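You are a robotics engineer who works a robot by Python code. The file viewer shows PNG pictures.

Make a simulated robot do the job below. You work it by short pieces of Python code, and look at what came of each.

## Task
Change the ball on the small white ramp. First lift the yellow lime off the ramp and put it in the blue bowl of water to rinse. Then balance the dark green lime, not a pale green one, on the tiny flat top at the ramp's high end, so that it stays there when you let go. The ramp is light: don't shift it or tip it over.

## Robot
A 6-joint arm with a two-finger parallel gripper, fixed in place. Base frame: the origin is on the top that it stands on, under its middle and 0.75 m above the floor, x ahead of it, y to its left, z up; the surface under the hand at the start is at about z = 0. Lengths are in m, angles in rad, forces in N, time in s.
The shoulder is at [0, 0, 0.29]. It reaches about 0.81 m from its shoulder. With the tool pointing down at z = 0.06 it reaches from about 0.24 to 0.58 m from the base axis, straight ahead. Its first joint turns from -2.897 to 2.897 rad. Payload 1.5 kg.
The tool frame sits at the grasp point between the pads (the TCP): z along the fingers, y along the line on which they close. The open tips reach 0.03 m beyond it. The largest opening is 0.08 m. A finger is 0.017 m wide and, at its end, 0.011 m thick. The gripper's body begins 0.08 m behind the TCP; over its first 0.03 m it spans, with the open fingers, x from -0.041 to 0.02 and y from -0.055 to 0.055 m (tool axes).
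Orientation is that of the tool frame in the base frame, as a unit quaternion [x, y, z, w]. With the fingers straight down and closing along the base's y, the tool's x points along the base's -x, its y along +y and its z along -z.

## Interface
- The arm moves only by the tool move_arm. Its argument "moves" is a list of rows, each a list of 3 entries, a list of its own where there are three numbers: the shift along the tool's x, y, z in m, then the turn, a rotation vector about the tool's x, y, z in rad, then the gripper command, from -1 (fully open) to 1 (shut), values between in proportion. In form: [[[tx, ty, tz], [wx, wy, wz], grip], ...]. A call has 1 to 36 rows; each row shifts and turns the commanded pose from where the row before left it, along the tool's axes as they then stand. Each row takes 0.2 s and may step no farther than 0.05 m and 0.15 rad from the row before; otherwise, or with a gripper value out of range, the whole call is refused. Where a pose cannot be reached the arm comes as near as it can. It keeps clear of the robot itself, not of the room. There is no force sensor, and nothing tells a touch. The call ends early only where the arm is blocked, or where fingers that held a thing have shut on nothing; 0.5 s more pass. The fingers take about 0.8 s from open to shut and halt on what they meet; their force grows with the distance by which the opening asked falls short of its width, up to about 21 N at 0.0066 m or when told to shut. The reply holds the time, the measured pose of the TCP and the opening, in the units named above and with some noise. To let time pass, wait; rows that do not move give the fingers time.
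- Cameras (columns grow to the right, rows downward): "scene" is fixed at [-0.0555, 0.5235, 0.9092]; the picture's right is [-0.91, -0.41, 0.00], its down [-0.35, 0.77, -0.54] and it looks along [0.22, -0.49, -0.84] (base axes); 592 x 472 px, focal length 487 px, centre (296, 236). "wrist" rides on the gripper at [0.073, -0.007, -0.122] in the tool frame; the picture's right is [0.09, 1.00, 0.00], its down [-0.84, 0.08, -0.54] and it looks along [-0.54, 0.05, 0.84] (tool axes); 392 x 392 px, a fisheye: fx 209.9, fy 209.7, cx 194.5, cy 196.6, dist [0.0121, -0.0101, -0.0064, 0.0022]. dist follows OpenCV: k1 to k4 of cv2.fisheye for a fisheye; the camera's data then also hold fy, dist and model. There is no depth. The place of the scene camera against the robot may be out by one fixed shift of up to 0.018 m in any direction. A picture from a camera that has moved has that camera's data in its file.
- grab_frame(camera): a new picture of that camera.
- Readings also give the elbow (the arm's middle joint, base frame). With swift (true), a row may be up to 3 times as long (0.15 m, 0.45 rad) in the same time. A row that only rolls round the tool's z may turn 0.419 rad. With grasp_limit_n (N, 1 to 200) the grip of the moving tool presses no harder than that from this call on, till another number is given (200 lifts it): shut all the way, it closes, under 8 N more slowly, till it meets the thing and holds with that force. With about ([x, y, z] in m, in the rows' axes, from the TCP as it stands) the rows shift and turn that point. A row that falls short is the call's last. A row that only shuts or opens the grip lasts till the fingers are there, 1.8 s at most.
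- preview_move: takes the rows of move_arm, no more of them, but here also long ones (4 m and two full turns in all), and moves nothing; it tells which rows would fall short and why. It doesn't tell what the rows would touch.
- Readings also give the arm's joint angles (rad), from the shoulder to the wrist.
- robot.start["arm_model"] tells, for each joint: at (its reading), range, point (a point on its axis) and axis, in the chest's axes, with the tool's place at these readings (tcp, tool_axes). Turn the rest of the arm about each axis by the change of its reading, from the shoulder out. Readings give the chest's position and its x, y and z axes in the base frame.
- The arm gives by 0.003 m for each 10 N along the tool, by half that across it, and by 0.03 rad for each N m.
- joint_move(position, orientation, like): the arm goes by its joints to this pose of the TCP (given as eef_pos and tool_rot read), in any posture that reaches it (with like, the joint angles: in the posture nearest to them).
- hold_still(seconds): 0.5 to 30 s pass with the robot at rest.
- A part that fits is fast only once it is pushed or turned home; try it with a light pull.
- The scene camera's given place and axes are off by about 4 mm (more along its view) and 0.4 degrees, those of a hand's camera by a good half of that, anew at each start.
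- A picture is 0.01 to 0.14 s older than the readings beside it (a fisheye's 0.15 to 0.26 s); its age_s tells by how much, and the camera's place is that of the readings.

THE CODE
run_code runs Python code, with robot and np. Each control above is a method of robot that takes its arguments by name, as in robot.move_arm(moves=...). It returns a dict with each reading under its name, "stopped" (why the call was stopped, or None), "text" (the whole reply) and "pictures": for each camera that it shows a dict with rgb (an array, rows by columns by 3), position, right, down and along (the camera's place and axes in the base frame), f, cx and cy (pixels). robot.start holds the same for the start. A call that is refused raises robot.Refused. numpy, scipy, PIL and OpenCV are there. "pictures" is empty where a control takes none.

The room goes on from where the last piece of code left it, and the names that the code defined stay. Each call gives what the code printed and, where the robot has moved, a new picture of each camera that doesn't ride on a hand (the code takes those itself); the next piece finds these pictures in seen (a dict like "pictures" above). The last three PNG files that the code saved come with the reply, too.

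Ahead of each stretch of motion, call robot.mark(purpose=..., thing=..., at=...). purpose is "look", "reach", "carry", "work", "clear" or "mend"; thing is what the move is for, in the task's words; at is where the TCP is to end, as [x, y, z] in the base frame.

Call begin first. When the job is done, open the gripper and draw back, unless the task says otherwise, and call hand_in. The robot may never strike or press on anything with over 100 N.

Request:
begin()

```text
The code runs in /workdir/runs/start0.
clock: 0.0
eef_pos: [0.3863, 0.0233, 0.3623]
tool_rot: [0.0, 1.0, 0.0, -0.001]
finger_gap: 0.0799
joint angles: [-0.059, 0.255, 0.0, 1.37, -0.578, 1.834, -0.518]
elbow: [0.1054, 0.0061, 0.5732]
chest position: [0.0004, -0.0007, 0.2909]
chest axes: [[1.0, -0.0002, 0.0], [0.0002, 1.0, 0.0], [0.0, 0.0, 1.0]]
at 0 s; pictures: scene
```

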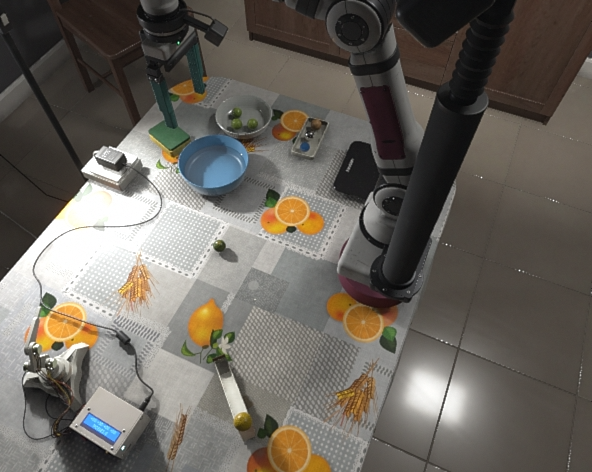

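```python
from PIL import Image
import cv2
print({k:v for k,v in robot.start.items() if k!='pictures'})
s=robot.grab_frame(camera='scene'); 
print(s.keys())
S=s['pictures']['scene']; print({k:v for k,v in S.items() if k!='rgb'})
w=robot.grab_frame(camera='wrist'); W=w['pictures']['wrist']; print({k:v for k,v in W.items() if k!='rgb'})
def crop(P,box,k,name):
    im=Image.fromarray(np.asarray(P['rgb']).astype(np.uint8)).crop(box)
    im=im.resize((im.width*k,im.height*k),Image.BICUBIC); im.save(name)
crop(S,(170,310,300,460),7,'a.png')
crop(S,(140,80,340,270),5,'b.png')
crop(W,(0,0,392,392),3,'c.png')
```

```text
{'stopped': None, 'text': 'clock: 0.0\neef_pos: [0.3863, 0.0233, 0.3623]\ntool_rot: [0.0, 1.0, 0.0, -0.001]\nfinger_gap: 0.0799\njoint angles: [-0.059, 0.255, 0.0, 1.37, -0.578, 1.834, -0.518]\nelbow: [0.1054, 0.0061, 0.5732]\nchest position: [0.0004, -0.0007, 0.2909]\nchest axes: [[1.0, -0.0002, 0.0], [0.0002, 1.0, 0.0], [0.0, 0.0, 1.0]]', 'clock': 0.0, 'eef_pos': [0.3863, 0.0233, 0.3623], 'tool_rot': [0.0, 1.0, 0.0, -0.001], 'finger_gap': 0.0799, 'joint angles': [-0.059, 0.255, 0.0, 1.37, -0.578, 1.834, -0.518], 'elbow': [0.1054, 0.0061, 0.5732], 'chest position': [0.0004, -0.0007, 0.2909], 'chest axes': [[1.0, -0.0002, 0.0], [0.0002, 1.0, 0.0], [0.0, 0.0, 1.0]], 'arm_model': {'at': [-0.05952, 0.25534, 0.0, 1.37061, -0.57805, 1.83382, -0.51836], 'range': [[-2.86234, 2.86234], [-1.46608, 2.05949], [0.0, 0.0], [0.03491, 2.56563], [-2.86234, 2.86234], [-2.86234, 2.86234], [-3.00197, 3.00197]], 'point': [[0.0, 0.0, -0.1], [0.0, 0.0, 0.0], [0.0227, 0.0014, 0.0871], [0.1046, 0.0062, 0.2827], [0.1956, 0.0117, 0.3077], [0.3854, 0.023, 0.2972], [0.3854, 0.023, 0.2272]], 'axis': [[0.0, 0.0, -1.0], [-0.0595, 0.9982, 0.0], [0.0, 0.0, 0.0], [-0.0595, 0.9982, 0.0], [0.9967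, 0.0594, -0.0552], [0.4293, 0.7521, -0.5], [0.0, 0.0003, -1.0]], 'slides': [False, False, False, False, False, False, False], 'tcp': [0.3854, 0.023, 0.0722], 'tool_axes': [[-1.0, 0.0004, 0.0], [0.0004, 1.0, 0.0003], [0.0, 0.0003, -1.0]]}}
dict_keys(['stopped', 'text', 'taken', 'pictures'])
{'position': array([-0.0555,  0.5235,  0.9092]), 'right': array([-0.9108, -0.4129,  0.    ]), 'down': array([-0.3472,  0.766 , -0.5411]), 'along': array([ 0.2234, -0.4928, -0.841 ]), 'f': 486.8, 'cx': 296.0, 'cy': 236.0, 'age_s': 0.057}
{'position': array([0.3135, 0.0173, 0.4848]), 'right': array([-9.220e-02,  9.957e-01,  6.000e-04]), 'down': array([0.8375, 0.0772, 0.5408]), 'along': array([ 0.5385,  0.0503, -0.8412]), 'f': 209.9, 'cx': 194.5, 'cy': 196.6, 'fy': 209.7, 'dist': array([ 0.0121, -0.0101, -0.0064,  0.0022]), 'model': 'fisheye', 'age_s': 0.18}
at 0 s; pictures: a.png, b.png, c.png
```

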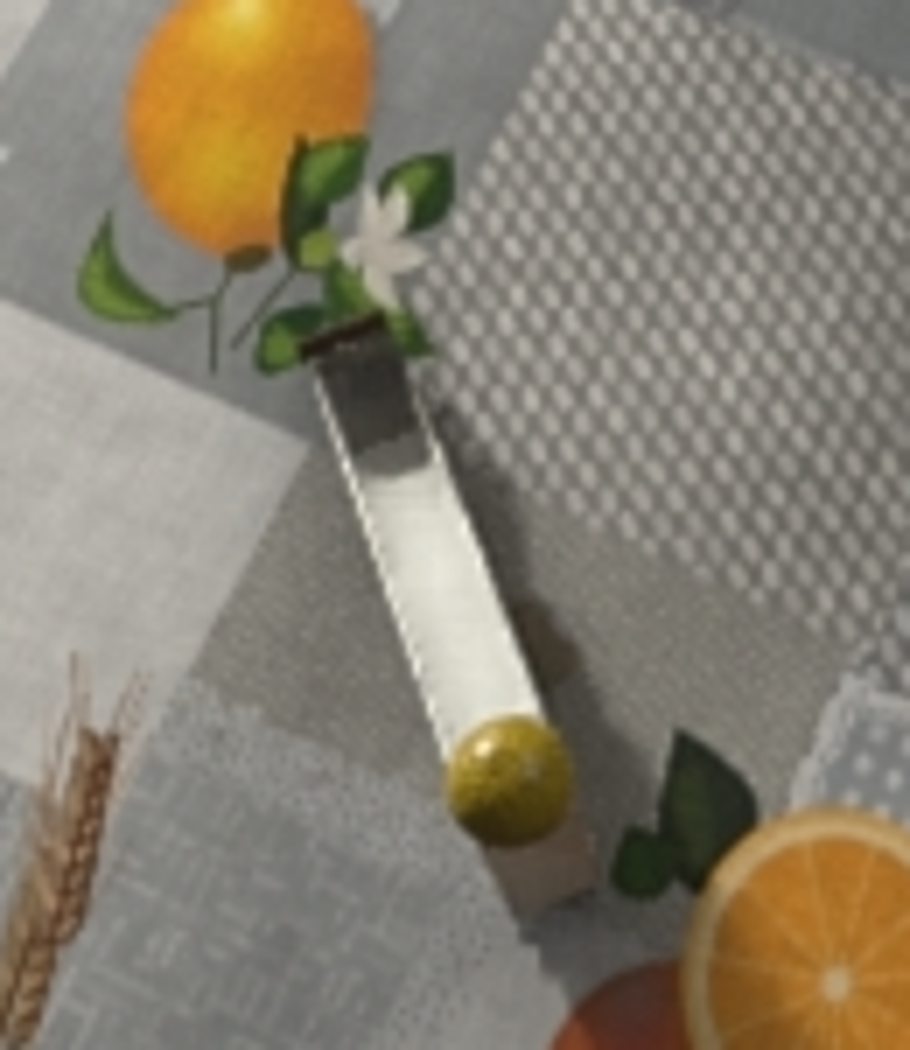

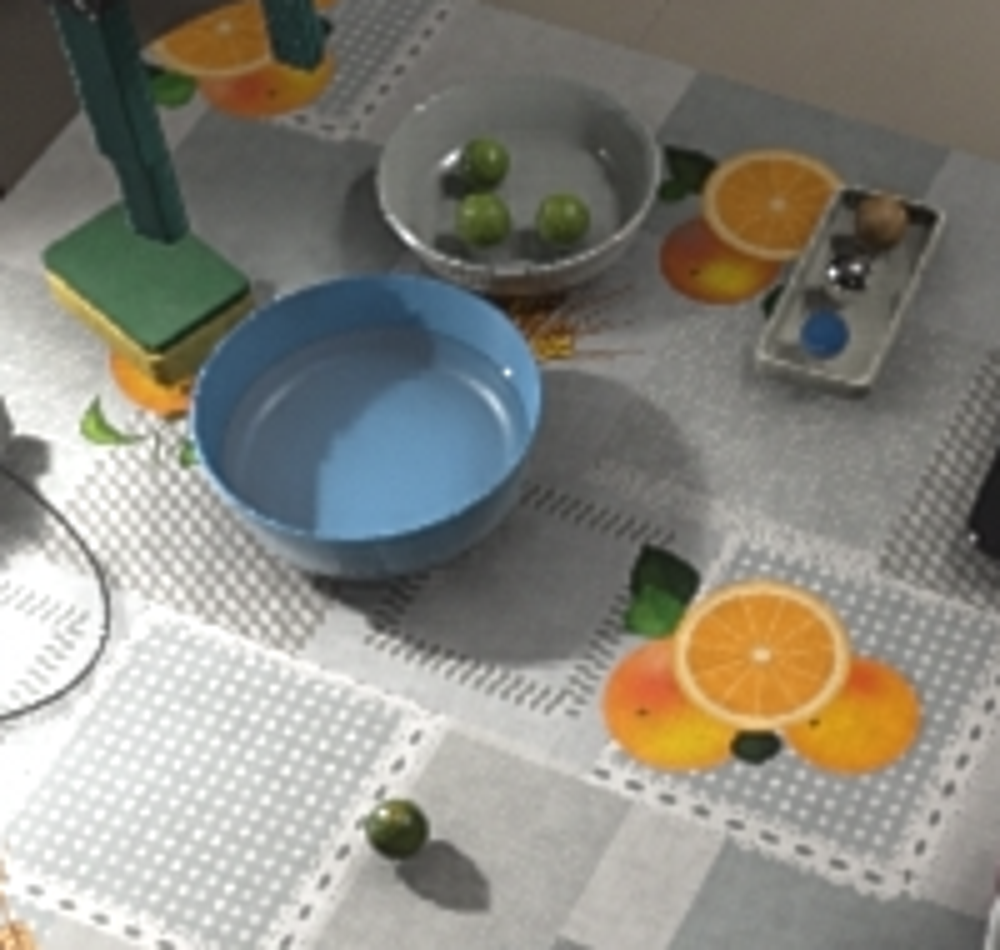

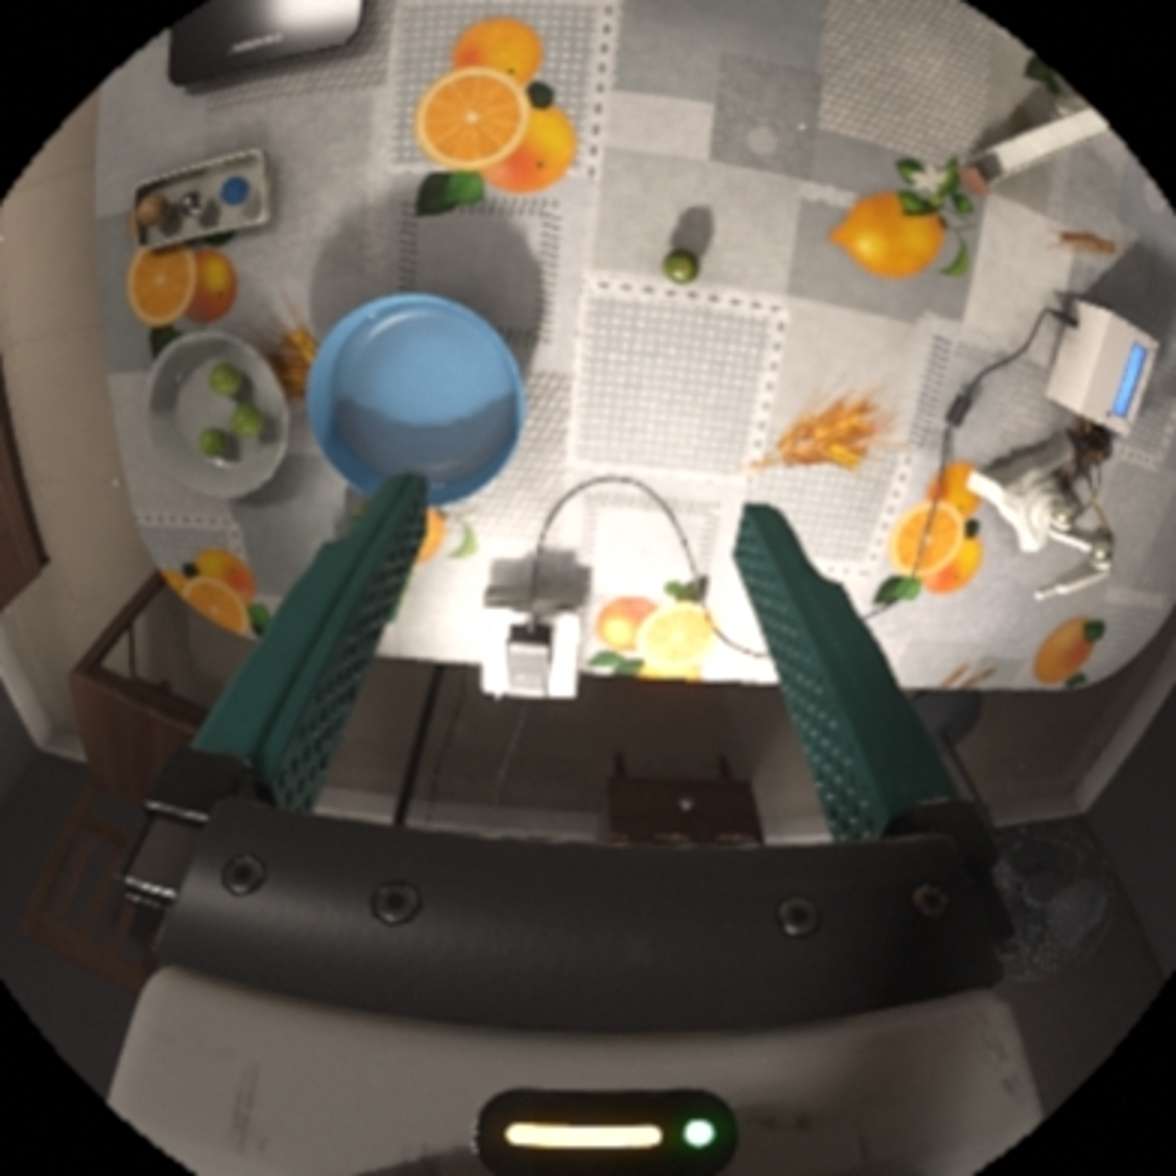

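```python
from scipy.spatial.transform import Rotation as Rot
from scipy.optimize import least_squares
np.set_printoptions(precision=4,suppress=True)
def grab(cam,n=6):
    Ps=[robot.grab_frame(camera=cam)['pictures'][cam] for i in range(n)]
    P=dict(Ps[-1]); P['rgb']=np.mean([np.asarray(p['rgb'],float) for p in Ps],0)
    for k in ['position','right','down','along']: P[k]=np.mean([p[k] for p in Ps],0)
    return P
def axes(P):
    M=np.array([P['right'],P['down'],P['along']]).T
    u,_,v=np.linalg.svd(M); return u@v
def ray(P,u,v):
    x=(u-P['cx'])/P['f']; y=(v-P['cy'])/P.get('fy',P['f'])
    if P.get('model')=='fisheye':
        td=np.hypot(x,y); t=td; k=P['dist']
        for i in range(20): t=td/(1+k[0]*t**2+k[1]*t**4+k[2]*t**6+k[3]*t**8)
        d=np.array([x/td*np.sin(t),y/td*np.sin(t),np.cos(t)])
    else: d=np.array([x,y,1.]); d/=np.linalg.norm(d)
    return axes(P)@d
def proj(P,X):
    c=(np.asarray(X,float)-P['position'])@axes(P)
    if P.get('model')=='fisheye':
        r=np.hypot(c[...,0],c[...,1]); t=np.arctan2(r,c[...,2]);k=P['dist']
        td=t*(1+k[0]*t**2+k[1]*t**4+k[2]*t**6+k[3]*t**8)
        return np.stack([P['cx']+P['f']*td*c[...,0]/r,P['cy']+P['fy']*td*c[...,1]/r],-1)
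    return np.stack([P['cx']+P['f']*c[...,0]/c[...,2],P['cy']+P['f']*c[...,1]/c[...,2]],-1)
def onz(P,u,v,z):
    d=ray(P,u,v); return P['position']+d*(z-P['position'][2])/d[2]
def tri(obs):
    A=np.zeros((3,3));b=np.zeros(3)
    for P,u,v in obs:
        d=ray(P,u,v);M=np.eye(3)-np.outer(d,d);A+=M;b+=M@P['position']
    X=np.linalg.solve(A,b)
    return X,[proj(P,X)-[u,v] for P,u,v in obs]
S0=grab('scene');W0=grab('wrist')
print('green',tri([(S0,140+397/5-.5,80+828/5-.5),(W0,681/3-.5,266/3-.5)]))
print('orange ctr',tri([(S0,140+762/5-.5,80+655/5-.5),(W0,472/3-.5,118/3-.5)]))
print('orange2 ctr',tri([(S0,140+778/5-.5,80+205/5-.5),(W0,160/3-.5,283/3-.5)]))
print('flower',tri([(S0,170+380/7-.5,310+245/7-.5),(W0,930/3-.5,180/3-.5)]))
for z in [0.03,0.05,0.07,0.09,0.11]: print(z,onz(S0,170+511/7-.5,310+780/7-.5,z))
print('ramp foot',onz(S0,170+560/7-.5,310+905/7-.5,0),onz(S0,170+345/7-.5,310+345/7-.5,0))
crop(W0,(292,0,392,100),10,'c.png')
crop(S0,(205,345,275,445),11,'a.png')
crop(S0,(0,0,592,472),2,'b.png')
```

```text
green (array([0.3292, 0.0878, 0.0088]), [array([-1.3404,  0.057 ]), array([-0.5482, -1.1634])])
orange ctr (array([ 0.2273, -0.0742, -0.01  ]), [array([-0.5334,  0.2527]), array([-0.4155, -0.4016])])
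orange2 ctr (array([ 0.3479, -0.3616, -0.0261]), [array([ 0.1653, -0.1817]), array([0.2087, 0.0567])])
flower (array([ 0.2136,  0.2785, -0.0004]), [array([-1.8902,  0.1384]), array([-0.5623, -1.3826])])
0.03 [0.1055 0.3921 0.03  ]
0.05 [0.1018 0.3951 0.05  ]
0.07 [0.0981 0.398  0.07  ]
0.09 [0.0945 0.401  0.09  ]
0.11 [0.0908 0.404  0.11  ]
ramp foot [0.0858 0.409  0.    ] [0.2052 0.3057 0.    ]
at 0 s; pictures: c.png, a.png, b.png
```

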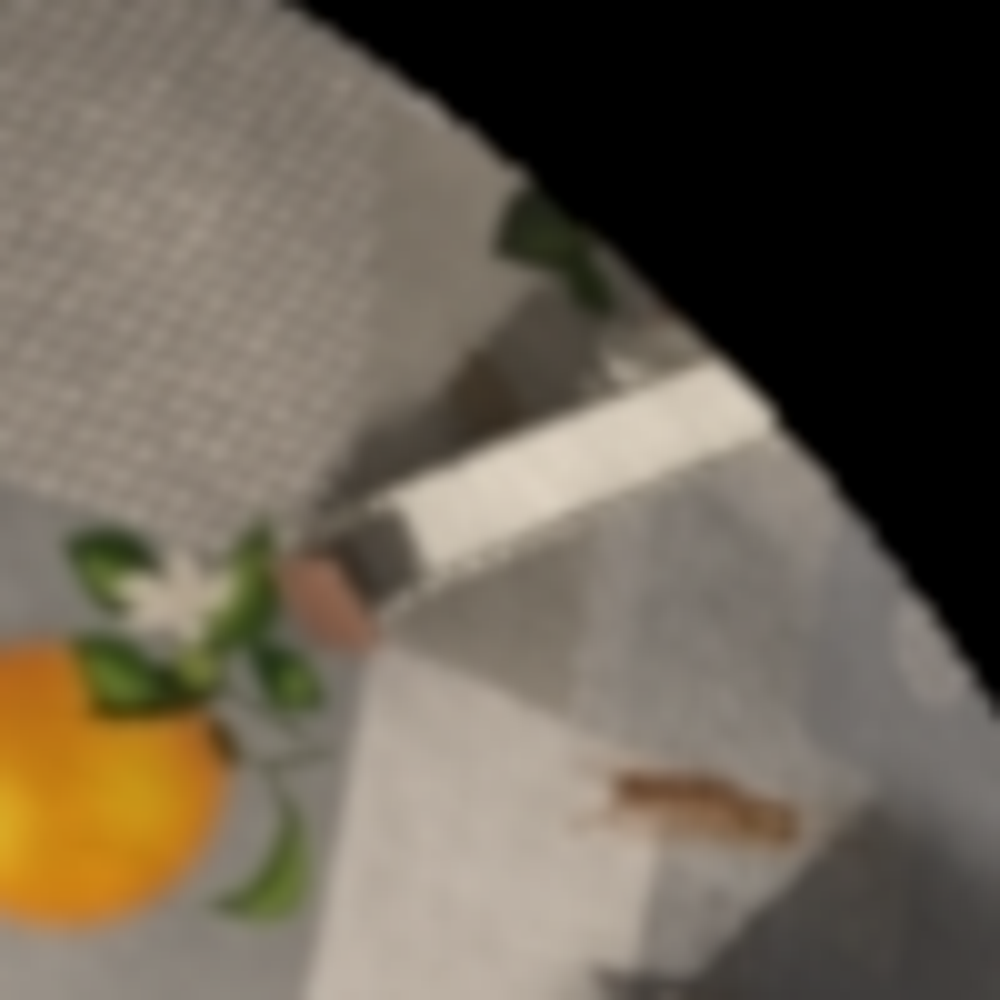

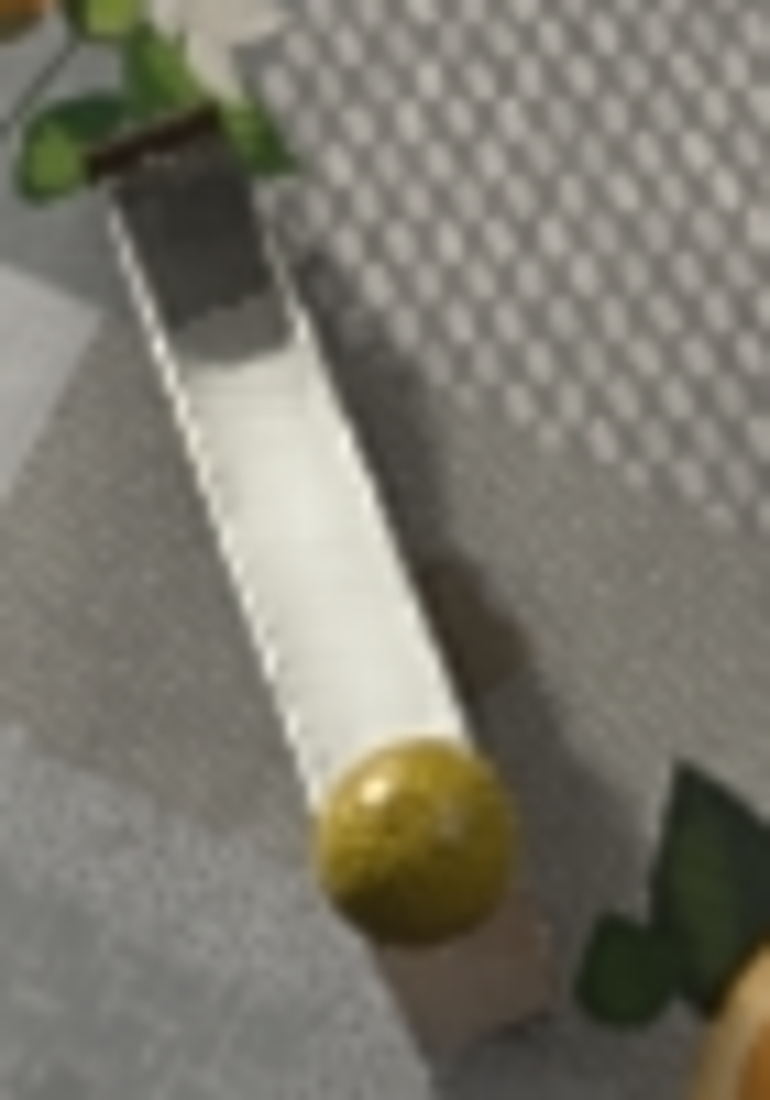

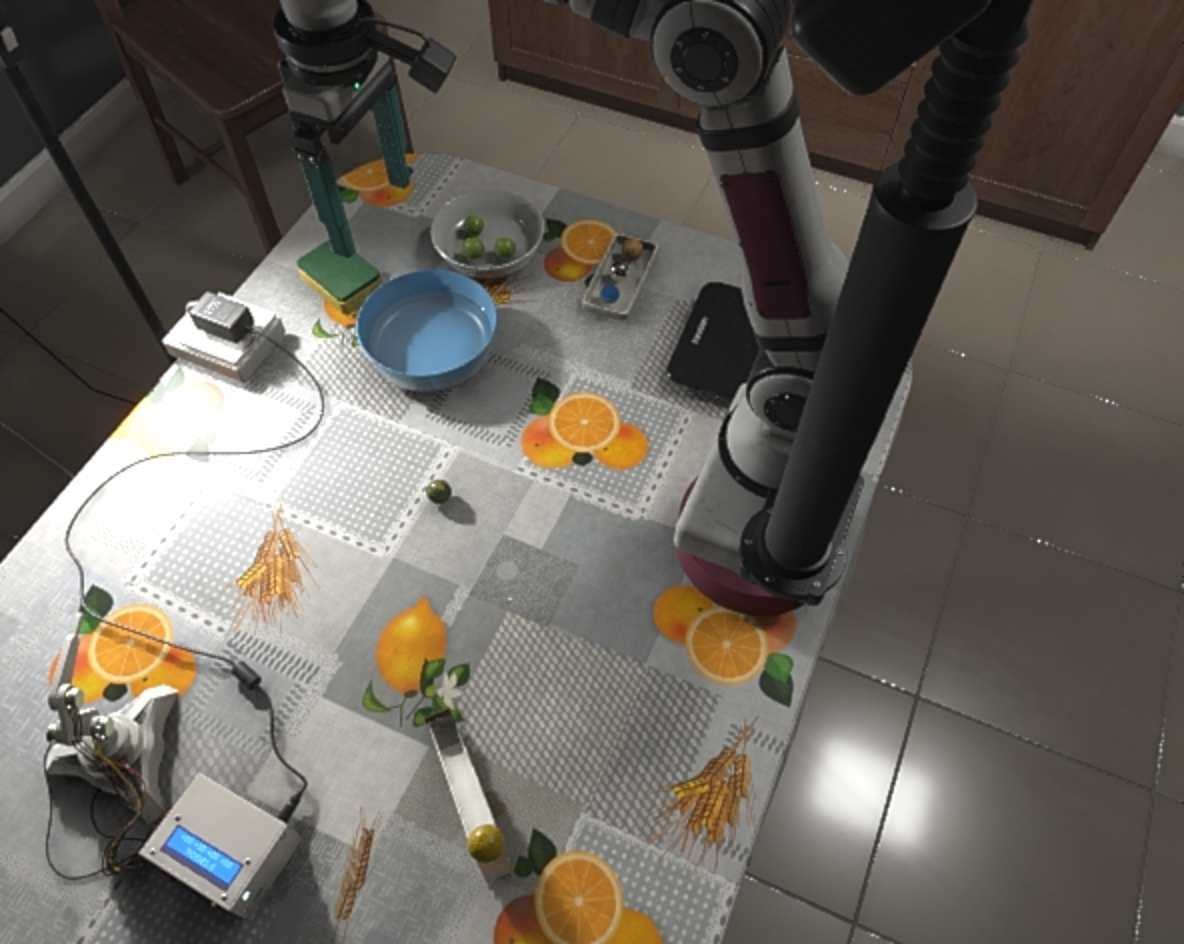

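```python
from scipy.spatial.transform import Slerp
from scipy.interpolate import CubicSpline, PchipInterpolator
R0=Rot.from_quat([0,1,0,0])
def Ryaw(deg): return Rot.from_euler('z',deg,degrees=True)*R0
cmd={'p':np.array(robot.start['eef_pos']),'R':Rot.from_quat(robot.start['tool_rot']),'g':-1.0}
def g_of(gap): return float(np.clip(1-2*gap/0.08,-1,1))
def rows_from(poses):
    p,R=cmd['p'],cmd['R'];rows=[]
    for q,Q,g in poses:
        rows.append([[float(a) for a in R.inv().apply(q-p)],[float(a) for a in (R.inv()*Q).as_rotvec()],float(g)])
        p,R=q,Q
    return rows
def bez(ctrl,t):
    P=[np.array(c,float) for c in ctrl]
    while len(P)>1: P=[(1-t)*a+t*b for a,b in zip(P[:-1],P[1:])]
    return P[0]
def plan(ctrl,Rend=None,g=None,step=0.042,rstep=0.13,nmin=2,rot_span=(0,1)):
    ctrl=[cmd['p']]+list(ctrl); Rend=cmd['R'] if Rend is None else Rend; g=cmd['g'] if g is None else g
    ts=np.linspace(0,1,400); pts=np.array([bez(ctrl,t) for t in ts]); L=np.r_[0,np.cumsum(np.linalg.norm(np.diff(pts,axis=0),axis=1))]
    rv=(Rend*cmd['R'].inv()).as_rotvec()
    for n in range(nmin,37):
        u=np.arange(0,n+1)/n; a=0.3
        s=np.where(u<a,u**2/(2*a*(1-a)),np.where(u>1-a,1-(1-u)**2/(2*a*(1-a)),(u-a/2)/(1-a)))
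        sr=np.clip((s-rot_span[0])/(rot_span[1]-rot_span[0]),0,1)
        if np.diff(s).max()*L[-1]<=step and np.diff(sr).max()*np.linalg.norm(rv)<=rstep: break
    return [(np.array([np.interp(si*L[-1],L,pts[:,k]) for k in range(3)]),Rot.from_rotvec(rv*ri)*cmd['R'],cmd['g']+(g-cmd['g'])*si) for si,ri in zip(s[1:],sr[1:])]
def go(poses,**kw):
    global last
    last=robot.move_arm(moves=rows_from(poses),**kw)
    cmd['p'],cmd['R'],cmd['g']=poses[-1]
    print(last['text']); print('cmd',cmd['p'],'err',np.array(last['eef_pos'])-cmd['p'],(Rot.from_quat(last['tool_rot'])*cmd['R'].inv()).as_rotvec(),'stopped',last['stopped'])
    return last
for yaw in [-41,139]:
    ps=plan([[0.30,0.30,0.34],[0.095,0.40,0.22]],Ryaw(yaw))
    rows=rows_from(ps)+[[[0,0,0.12],[0,0,0],-1]]
    print(yaw,len(ps),robot.preview_move(moves=rows)['text'])
# top-down views of the cloth from both cameras
def ortho(P,x0,x1,y0,y1,res,z=0):
    xs=np.arange(x0,x1,res);ys=np.arange(y0,y1,res)
    X,Y=np.meshgrid(xs,ys,indexing='ij'); uv=proj(P,np.stack([X,Y,np.full_like(X,z)],-1)).astype(np.float32)
    return cv2.remap(np.asarray(P['rgb'],np.float32),uv[...,0],uv[...,1],cv2.INTER_CUBIC)
def save(a,n): Image.fromarray(np.clip(a,0,255).astype(np.uint8)).save(n)
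save(ortho(S0,-0.05,0.7,-0.45,0.6,0.001),'a.png');save(ortho(W0,-0.05,0.7,-0.45,0.6,0.001),'b.png')
```

```text
-41 18 every row is in reach
139 27 every row is in reach
at 0 s; pictures: scene, a.png, b.png
```

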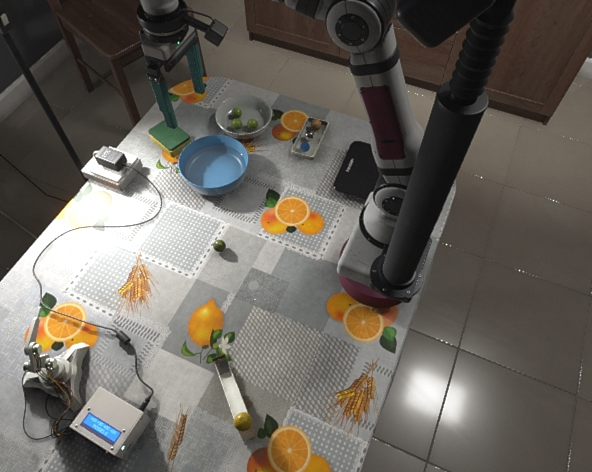

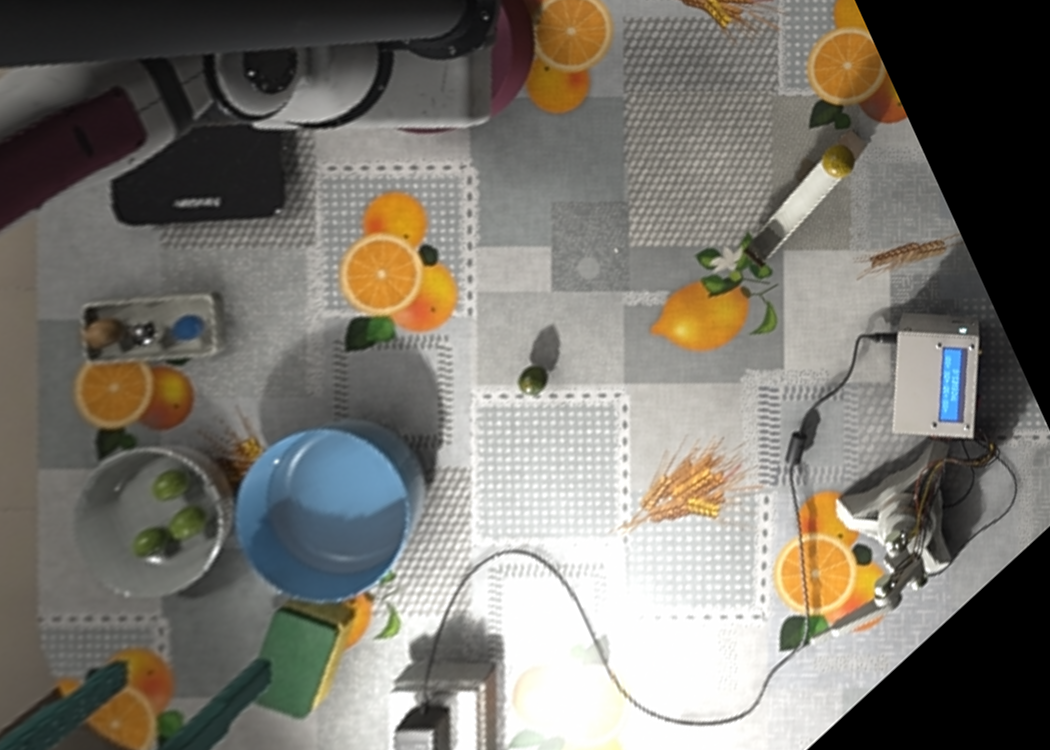

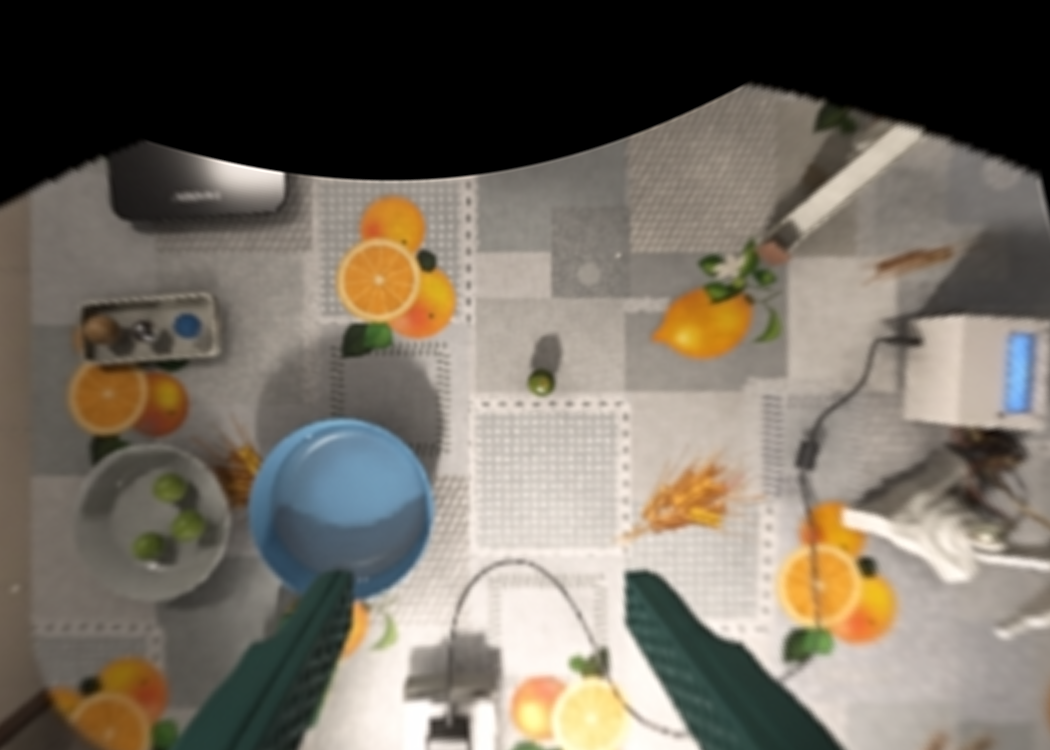

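```python
ps=plan([[0.27,0.22,0.33],[0.13,0.36,0.215]],Ryaw(49),g=g_of(0.06))
print(len(ps),robot.preview_move(moves=rows_from(ps))['text'])
robot.mark(purpose='reach',thing='yellow lime',at=[0.13,0.36,0.215])
go(ps)
W1=grab('wrist');
print({k:v for k,v in W1.items() if k!='rgb'})
crop(W1,(0,0,392,392),3,'c.png')
```

```text
16 every row is in reach
clock: 3.7
eef_pos: [0.1294, 0.3618, 0.2144]
tool_rot: [-0.416, 0.909, 0.001, 0.003]
finger_gap: 0.0601
joint angles: [-1.229, 0.346, 0.0, 1.784, -0.328, 1.183, 0.051]
elbow: [0.0426, 0.1209, 0.5621]
joints allow a turn about the tool's z of: [2.967, -2.967]
chest position: [0.0004, -0.0007, 0.2909]
chest axes: [[1.0, 0.0, 0.0], [0.0, 1.0, 0.0], [0.0, 0.0, 1.0]]
cmd [0.13  0.36  0.215] err [-0.0006  0.0018 -0.0006] [ 0.0043 -0.0046  0.0032] stopped None
{'position': array([0.0882, 0.3034, 0.3366]), 'right': array([-0.8128,  0.5826, -0.0011]), 'down': array([0.4876, 0.6814, 0.5458]), 'along': array([ 0.3187,  0.4431, -0.8379]), 'f': 209.9, 'cx': 194.5, 'cy': 196.6, 'fy': 209.7, 'dist': array([ 0.0121, -0.0101, -0.0064,  0.0022]), 'model': 'fisheye', 'age_s': 0.206}
at 4 s; pictures: scene, c.png
```

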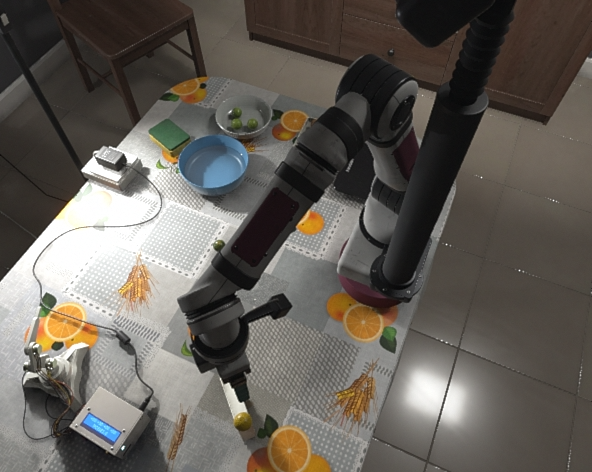

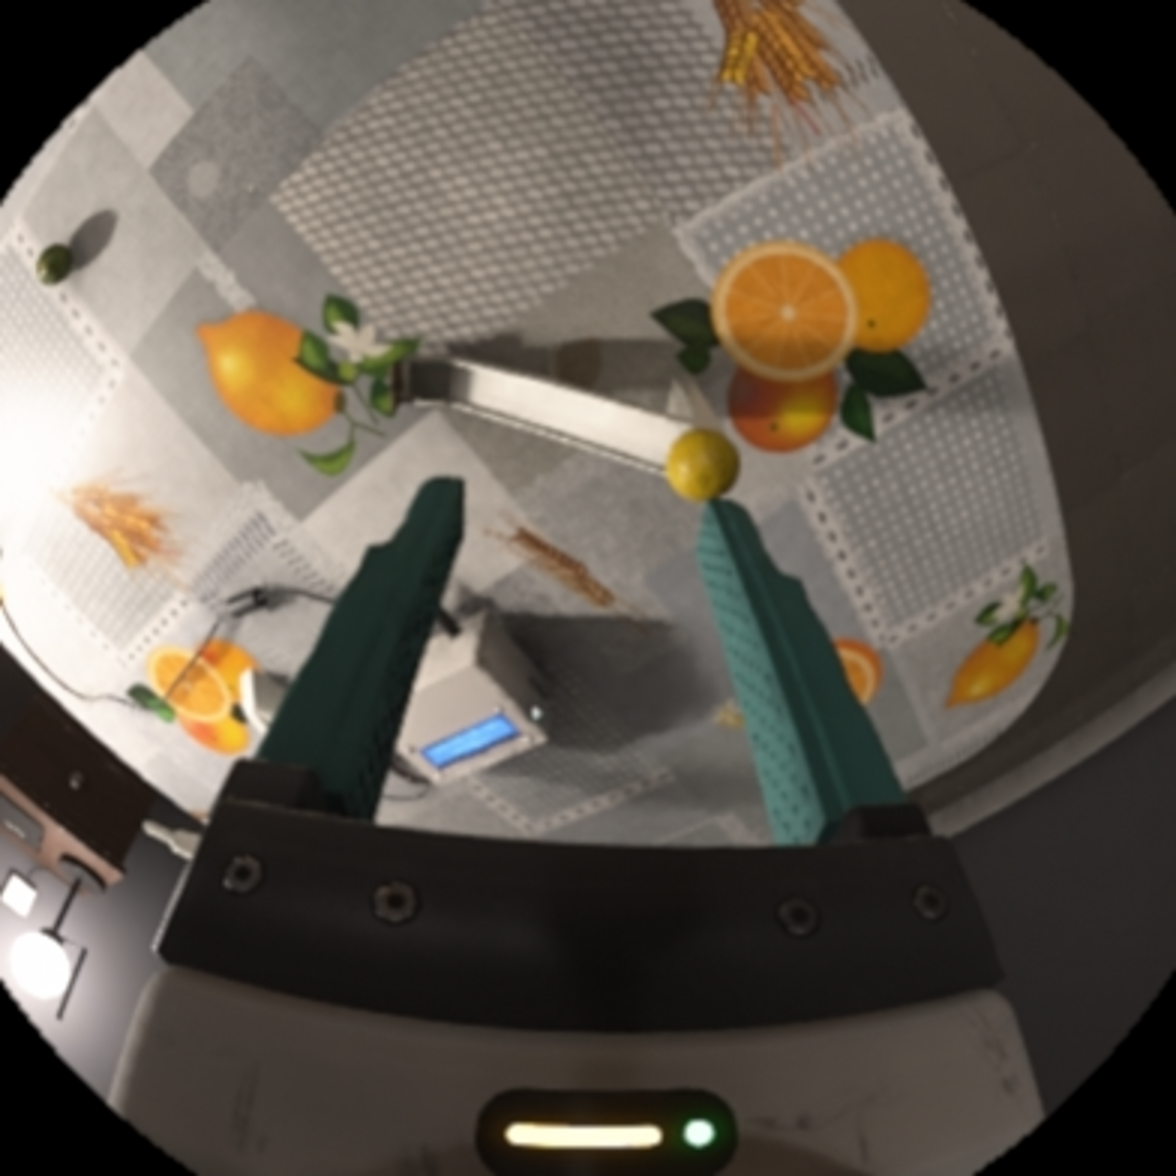

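```python
crop(W1,(120,100,270,190),8,'c.png')
def gray(a):
    g=np.log(np.clip(a,8,255)); return (g-cv2.GaussianBlur(g,(0,0),8)).astype(np.float32)
def valid(P,X):
    uv=proj(P,X)
    if P.get('model')=='fisheye':
        if np.hypot(uv[0]-194.5,uv[1]-196.6)>205 or uv[1]<8 or uv[1]>250 or uv[0]<8 or uv[0]>384: return False
    else:
        if not(10<uv[0]<580 and 10<uv[1]<462): return False
    return True
def matches(A,B,h=18,sr=14,thr=0.8):
    x0,x1,y0,y1=-0.05,0.7,-0.4,0.7;res=0.001
    a=cv2.GaussianBlur(gray(ortho(A,x0,x1,y0,y1,res)),(0,0),1.3);b=cv2.GaussianBlur(gray(ortho(B,x0,x1,y0,y1,res)),(0,0),1.3)
    out=[]
    for i in range(h+sr,a.shape[0]-h-sr,16):
        for j in range(h+sr,a.shape[1]-h-sr,16):
            X=np.array([x0+i*res,y0+j*res,0])
            if not(valid(A,X) and valid(B,X)): continue
            t=a[i-h:i+h+1,j-h:j+h+1]
            gy,gx=np.gradient(t,axis=(0,1)); H=np.array([[np.mean(gx*gx),np.mean(gx*gy)],[np.mean(gx*gy),np.mean(gy*gy)]]); e=np.linalg.eigvalsh(H)
            if e[0]<1e-4 or e[0]<0.25*e[1]: continue
            c=cv2.matchTemplate(b[i-h-sr:i+h+sr+1,j-h-sr:j+h+sr+1],t,cv2.TM_CCOEFF_NORMED)
            m,n=np.unravel_index(c.argmax(),c.shape)
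            if c[m,n]<thr or m in(0,2*sr) or n in (0,2*sr): continue
            yy,xx=np.mgrid[-1:2,-1:2]; D=np.stack([np.ones(9),yy.ravel(),xx.ravel(),yy.ravel()**2,xx.ravel()**2,(xx*yy).ravel()],1)
            q=np.linalg.lstsq(D,c[m-1:m+2,n-1:n+2].ravel(),rcond=None)[0]
            d=-np.linalg.solve([[2*q[3],q[5]],[q[5],2*q[4]]],q[1:3])
            if abs(d).max()>1: continue
            Y=X+np.array([m-sr+d[0],n-sr+d[1],0])*res
            out.append(np.r_[proj(A,X),proj(B,Y)])
    return np.array(out).reshape(-1,4)
def rays_c(P,uv):
    x=(uv[:,0]-P['cx'])/P['f']; y=(uv[:,1]-P['cy'])/P.get('fy',P['f'])
    if P.get('model')=='fisheye':
        td=np.hypot(x,y)+1e-12; t=td.copy(); k=P['dist']
        for i in range(8): t=td/(1+k[0]*t**2+k[1]*t**4+k[2]*t**6+k[3]*t**8)
        return np.stack([x/td*np.sin(t),y/td*np.sin(t),np.cos(t)],1)
    d=np.stack([x,y,np.ones_like(x)],1); return d/np.linalg.norm(d,axis=1)[:,None]
def rays(P,uv): return rays_c(P,np.asarray(uv,float))@axes(P).T
def corr(P,x=None):
    x=CAL if x is None else x
    q=x[:6] if P.get('model')=='fisheye' else x[6:12]
    M=axes(P);Q=dict(P);Q['position']=P['position']+M@q[:3]
    M=M@Rot.from_rotvec(q[3:]).as_matrix();Q['right'],Q['down'],Q['along']=M.T
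    return Q
def hit(P,uv,z):
    d=rays(P,uv);return P['position']+d*((z-P['position'][2])/d[:,2])[:,None]
V={'S0':S0,'W0':W0,'W1':W1};MM={}
CAL=np.zeros(13)
def calib():
    global CAL
    ks=list(V)
    for i,a in enumerate(ks):
        for b in ks[i+1:]:
            if (a,b) not in MM: MM[a,b]=matches(corr(V[a]),corr(V[b]))
    sig=np.r_[[.0025]*3,[.004]*3,[.011]*3,[.007]*3,.002]
    def f(x,ret=False):
        r={k:(hit(corr(V[k[0]],x),m[:,:2],x[12])-hit(corr(V[k[1]],x),m[:,2:],x[12]))[:,:2].ravel()/0.0008 for k,m in MM.items() if len(m)}
        return r if ret else np.concatenate(list(r.values())+[x/sig])
    o=least_squares(f,CAL,loss='soft_l1',x_scale=sig);o=least_squares(f,o.x,loss='cauchy',x_scale=sig);CAL=o.x
    print('CAL',CAL,'\nsd',np.sqrt(np.diag(np.linalg.inv(o.jac.T@o.jac))))
    print({k:(len(v)//2,round(float(np.median(abs(v))*.8),2)) for k,v in f(CAL,True).items()})
calib()
print('yellow',tri([(corr(S0),205+416/11-.5,345+843/11-.5),(corr(W1),702/3-.5,464/3-.5)]))
print('green',tri([(corr(S0),140+397/5-.5,80+828/5-.5),(corr(W0),681/3-.5,266/3-.5),(corr(W1),55/3-.5,264/3-.5)]))
```

```text
CAL [ 0.0045 -0.0015  0.0007  0.0023 -0.0028 -0.0025 -0.0085 -0.0065 -0.0035
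 -0.002   0.0032  0.0013  0.0066] 
sd [0.0022 0.0018 0.0025 0.0006 0.0028 0.0044 0.0028 0.0022 0.003  0.0005
 0.0028 0.0044 0.003 ]
{('S0', 'W0'): (512, 0.14), ('S0', 'W1'): (200, 0.07), ('W0', 'W1'): (113, 0.21)}
yellow (array([0.0994, 0.4036, 0.1061]), [array([0.0197, 0.0055]), array([-0.0193,  0.0194])])
green (array([0.3291, 0.09  , 0.0201]), [array([0.1204, 0.2036]), array([-0.0262,  0.0896]), array([-0.1732,  0.0313])])
at 4 s; pictures: c.png
```

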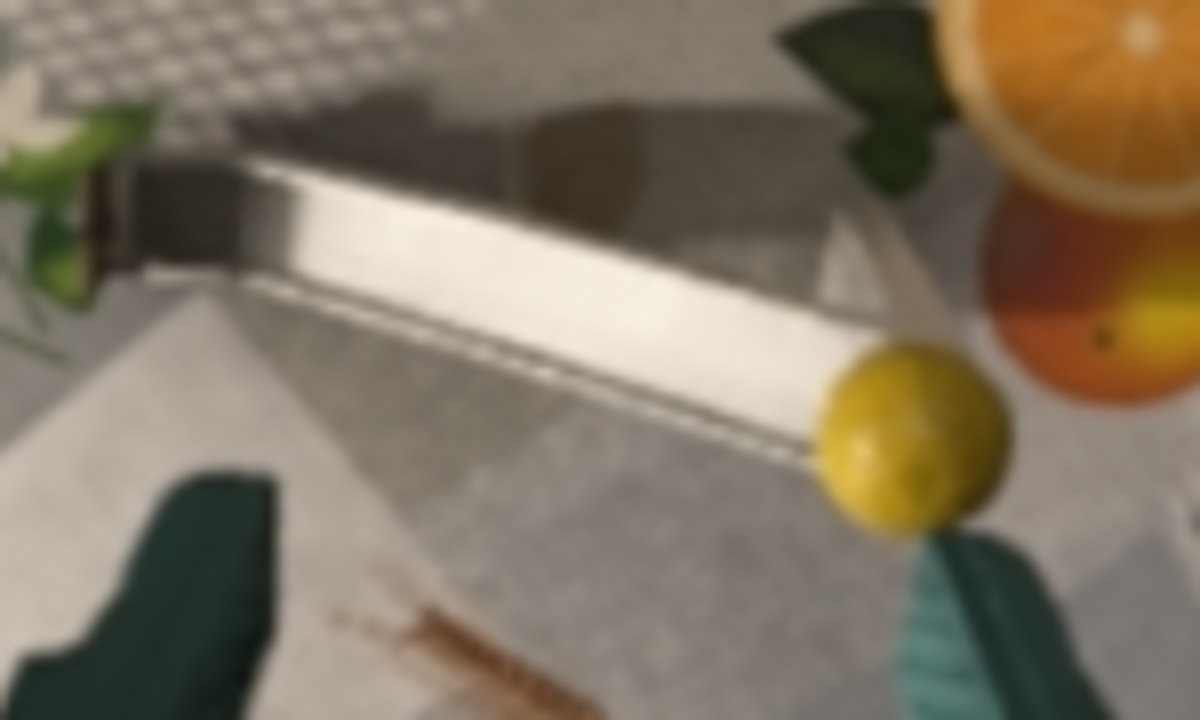

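```python
robot.mark(purpose='reach',thing='yellow lime',at=[0.0994,0.4025,0.170])
go(plan([[0.103,0.398,0.205],[0.0994,0.4025,0.170]],step=0.025))
W2=grab('wrist',10);L2=last
print({k:v for k,v in W2.items() if k!='rgb'})
crop(W2,(120,100,280,220),7,'c.png')
for i in range(4):
    p=robot.grab_frame(camera='wrist'); print(p['pictures']['wrist']['position'],p['pictures']['wrist']['along'])
```

```text
clock: 5.2
eef_pos: [0.1002, 0.4016, 0.1713]
tool_rot: [-0.416, 0.909, 0.001, 0.003]
finger_gap: 0.0601
joint angles: [-1.33, 0.501, 0.0, 1.709, -0.298, 1.086, 0.183]
elbow: [0.0422, 0.1667, 0.5407]
joints allow a turn about the tool's z of: [2.793, -3.142]
chest position: [0.0004, -0.0007, 0.2909]
chest axes: [[1.0, 0.0, 0.0], [0.0, 1.0, 0.0], [0.0, 0.0, 1.0]]
cmd [0.0994 0.4025 0.17  ] err [ 0.0008 -0.0009  0.0013] [ 0.0043 -0.0046  0.0032] stopped None
{'position': array([0.0577, 0.342 , 0.2919]), 'right': array([-0.8132,  0.582 , -0.0039]), 'down': array([0.4863, 0.6828, 0.5453]), 'along': array([ 0.32  ,  0.4415, -0.8383]), 'f': 209.9, 'cx': 194.5, 'cy': 196.6, 'fy': 209.7, 'dist': array([ 0.0121, -0.0101, -0.0064,  0.0022]), 'model': 'fisheye', 'age_s': 0.203}
[0.0577 0.342  0.2919] [ 0.32    0.4415 -0.8383]
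[0.0577 0.342  0.2919] [ 0.32    0.4415 -0.8383]
[0.0577 0.342  0.2919] [ 0.32    0.4415 -0.8383]
[0.0577 0.342  0.2919] [ 0.32    0.4415 -0.8383]
at 5 s; pictures: scene, c.png
```

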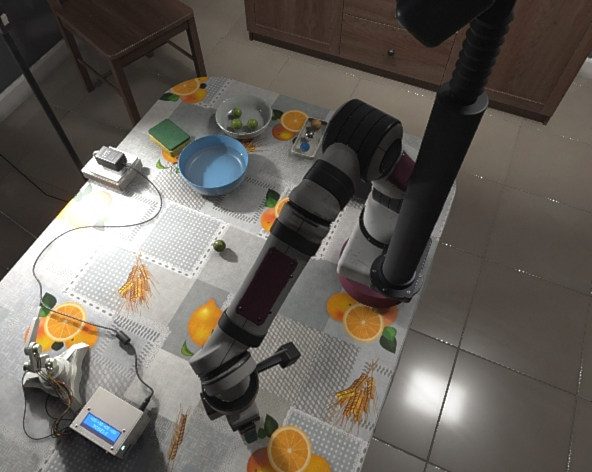

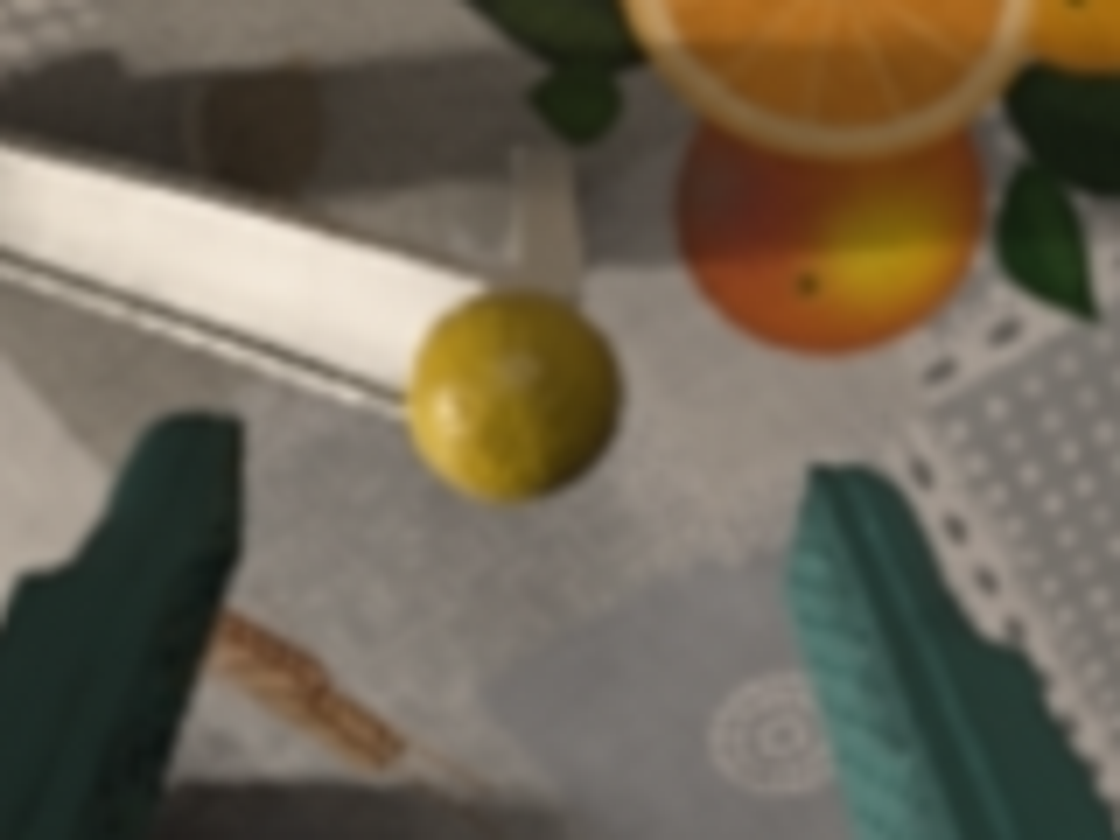

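```python
am=robot.start['arm_model']
def fk(q):
    p=np.array(am['tcp']);M=np.array(am['tool_axes']).T
    for i in range(6,-1,-1):
        a=np.array(am['axis'][i]);
        if np.linalg.norm(a)==0: continue
        R=Rot.from_rotvec(a/np.linalg.norm(a)*(q[i]-am['at'][i])).as_matrix();c=np.array(am['point'][i])
        p=c+R@(p-c);M=R@M
    return p+np.array(robot.start['chest position']),Rot.from_matrix(M)
for q in [robot.start['joint angles'],[-1.229, 0.346, 0.0, 1.784, -0.328, 1.183, 0.051],last['joint angles']]:
    p,R=fk(q);print(p,(R*Ryaw(49).inv()).as_rotvec(),p+R.apply([0.073,-0.007,-0.122]))
V['W2']=W2
calib()
# with per-view deltas
PV={}
def cv_(k,x=None,d=None):
    P=corr(V[k],x); d=PV.get(k,np.zeros(6)) if d is None else d
    M=Rot.from_rotvec(d[3:]).as_matrix()@axes(P);P['right'],P['down'],P['along']=M.T;P['position']=P['position']+d[:3];return P
def calib2(sz=0.001,extra=None):
    global CAL
    ks=list(V)
    for i,a in enumerate(ks):
        for b in ks[i+1:]:
            if (a,b) not in MM: MM[a,b]=matches(cv_(a),cv_(b))
    wk=[k for k in ks if k[0]=='W']
    sig=np.r_[[.002]*3,[.004]*3,[.011]*3,[.007]*3,sz,np.tile(np.r_[[.001]*3,[.003]*3],len(wk))]
    def f(x,ret=False):
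        C={k:cv_(k,x[:13],x[13+6*wk.index(k):19+6*wk.index(k)] if k in wk else np.zeros(6)) for k in ks}
        r={k:(hit(C[k[0]],m[:,:2],x[12])-hit(C[k[1]],m[:,2:],x[12]))[:,:2].ravel()/0.0005 for k,m in MM.items() if len(m)}
        return r if ret else np.concatenate([np.sign(v)*np.sqrt(np.log1p(v*v)) for v in r.values()]+[x/sig]+([extra(x)] if extra else []))
    x0=np.r_[CAL,np.concatenate([PV.get(k,np.zeros(6)) for k in wk])]
    o=least_squares(f,x0,x_scale=sig,max_nfev=60);CAL=o.x[:13]
    for i,k in enumerate(wk): PV[k]=o.x[13+6*i:19+6*i];print(k,PV[k])
    print('CAL',CAL,'\nsd',np.sqrt(np.diag(np.linalg.inv(o.jac.T@o.jac)))[:13])
    print({k:(len(v)//2,round(float(np.median(abs(v))*.5),2)) for k,v in f(o.x,True).items()})
calib2()
from scipy.ndimage import map_coordinates
def ballfit(P,u,v,r,feat,skip=(),name=None):
    F=feat(np.asarray(P['rgb'],float));pts=[]
    for a in np.arange(0,360,6):
        if any(lo<=a<=hi for lo,hi in skip): continue
        rr=np.arange(r-3.5,r+3.5,0.1);c,s=np.cos(np.radians(a)),np.sin(np.radians(a))
        if F.ndim==2: F=F[...,None]
        gr=np.sqrt(sum(np.gradient(map_coordinates(F[...,k],[v+rr*s,u+rr*c],order=3))**2 for k in range(F.shape[2])))
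        i=gr.argmax();w=np.clip(gr-0.6*gr[i],0,None)*(abs(rr-rr[i])<1.5);e=(w*rr).sum()/w.sum()
        pts.append([u+e*c,v+e*s])
    pts=np.array(pts);D=rays_c(P,pts)
    def f(x): return (np.arccos(D@rays_c(P,x[None,:2])[0])-x[2]/P['f'])*P['f']
    o=least_squares(f,[u,v,r],loss='cauchy',f_scale=0.25)
    if name:
        k=14;b=[int(u-r-8),int(v-r-8),int(u+r+8),int(v+r+8)]
        im=np.array(Image.fromarray(np.asarray(P['rgb']).astype(np.uint8)).crop(b).resize(((b[2]-b[0])*k,(b[3]-b[1])*k),Image.BICUBIC))
        for p in pts: cv2.circle(im,(int((p[0]-b[0]+.5)*k),int((p[1]-b[1]+.5)*k)),2,(255,0,0),-1)
        save(im,name)
    return o.x,np.median(abs(o.fun))
rgbf=lambda a:a
Y={}
Y['S0']=ballfit(S0,242.3,421.1,9,rgbf);Y['W1']=ballfit(W1,233.5,154.2,12,rgbf,name='a.png');Y['W2']=ballfit(W2,193,156,15,rgbf,name='b.png')
print(Y)
def balltri(B):
    X,res=tri([(cv_(k),b[0][0],b[0][1]) for k,b in B.items()]);print(X,res)
    print('radii',[np.linalg.norm(X-cv_(k)['position'])*np.sin(b[0][2]/V[k]['f']) for k,b in B.items()]);return X
XY=balltri(Y)
```

```text
[0.3859 0.0221 0.3634] [ 0.0008 -0.0006 -0.8566] [0.3128 0.0152 0.4853]
[0.1298 0.3609 0.2148] [ 0.0024 -0.0042  0.0007] [0.0868 0.3009 0.3365]
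[0.1    0.401  0.1716] [ 0.0027 -0.0046  0.0015] [0.0569 0.3409 0.2933]
CAL [ 0.0139  0.0008 -0.0101  0.0041  0.0057 -0.0207  0.0042 -0.0052 -0.01
  0.0005 -0.0073 -0.0153  0.0195] 
sd [0.0005 0.0028 0.0043 0.0005 0.0007 0.0009 0.0009 0.0028 0.0044 0.0004
 0.0009 0.001  0.0051]
{('S0', 'W0'): (512, 0.22), ('S0', 'W1'): (200, 0.09), ('W0', 'W1'): (113, 0.27), ('S0', 'W2'): (255, 0.22), ('W0', 'W2'): (71, 0.47), ('W1', 'W2'): (280, 0.32)}
W0 [ 0.0004  0.0002 -0.0009 -0.0008 -0.0011 -0.    ]
W1 [-0.0007 -0.0007 -0.0009 -0.0017 -0.0009  0.0004]
W2 [ 0.0001  0.0004  0.0005 -0.0003  0.0017 -0.0002]
CAL [ 0.002  -0.0031  0.0045  0.002  -0.002  -0.0016 -0.0092 -0.0059  0.0015
 -0.002   0.0029  0.0016  0.0013] 
sd [0.0015 0.0017 0.0011 0.0016 0.0021 0.0026 0.0019 0.0013 0.0034 0.0004
 0.0016 0.0025 0.0009]
{('S0', 'W0'): (512, 0.13), ('S0', 'W1'): (200, 0.06), ('W0', 'W1'): (113, 0.22), ('S0', 'W2'): (255, 0.08), ('W0', 'W2'): (71, 0.33), ('W1', 'W2'): (280, 0.06)}
{'S0': (array([242.4202, 421.2117,   8.3243]), np.float64(0.16424651534387602)), 'W1': (array([233.9836, 154.4087,  12.0419]), np.float64(0.15693266640384756)), 'W2': (array([193.1249, 155.9969,  15.1558]), np.float64(0.14811393208775148))}
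[0.101  0.4021 0.1021] [array([0.0192, 0.0094]), array([-0.0084,  0.0528]), array([-0.0189, -0.0439])]
radii [np.float64(0.014204196234958362), np.float64(0.014270667821226537), np.float64(0.014357237779075533)]
at 5 s; pictures: a.png, b.png
```

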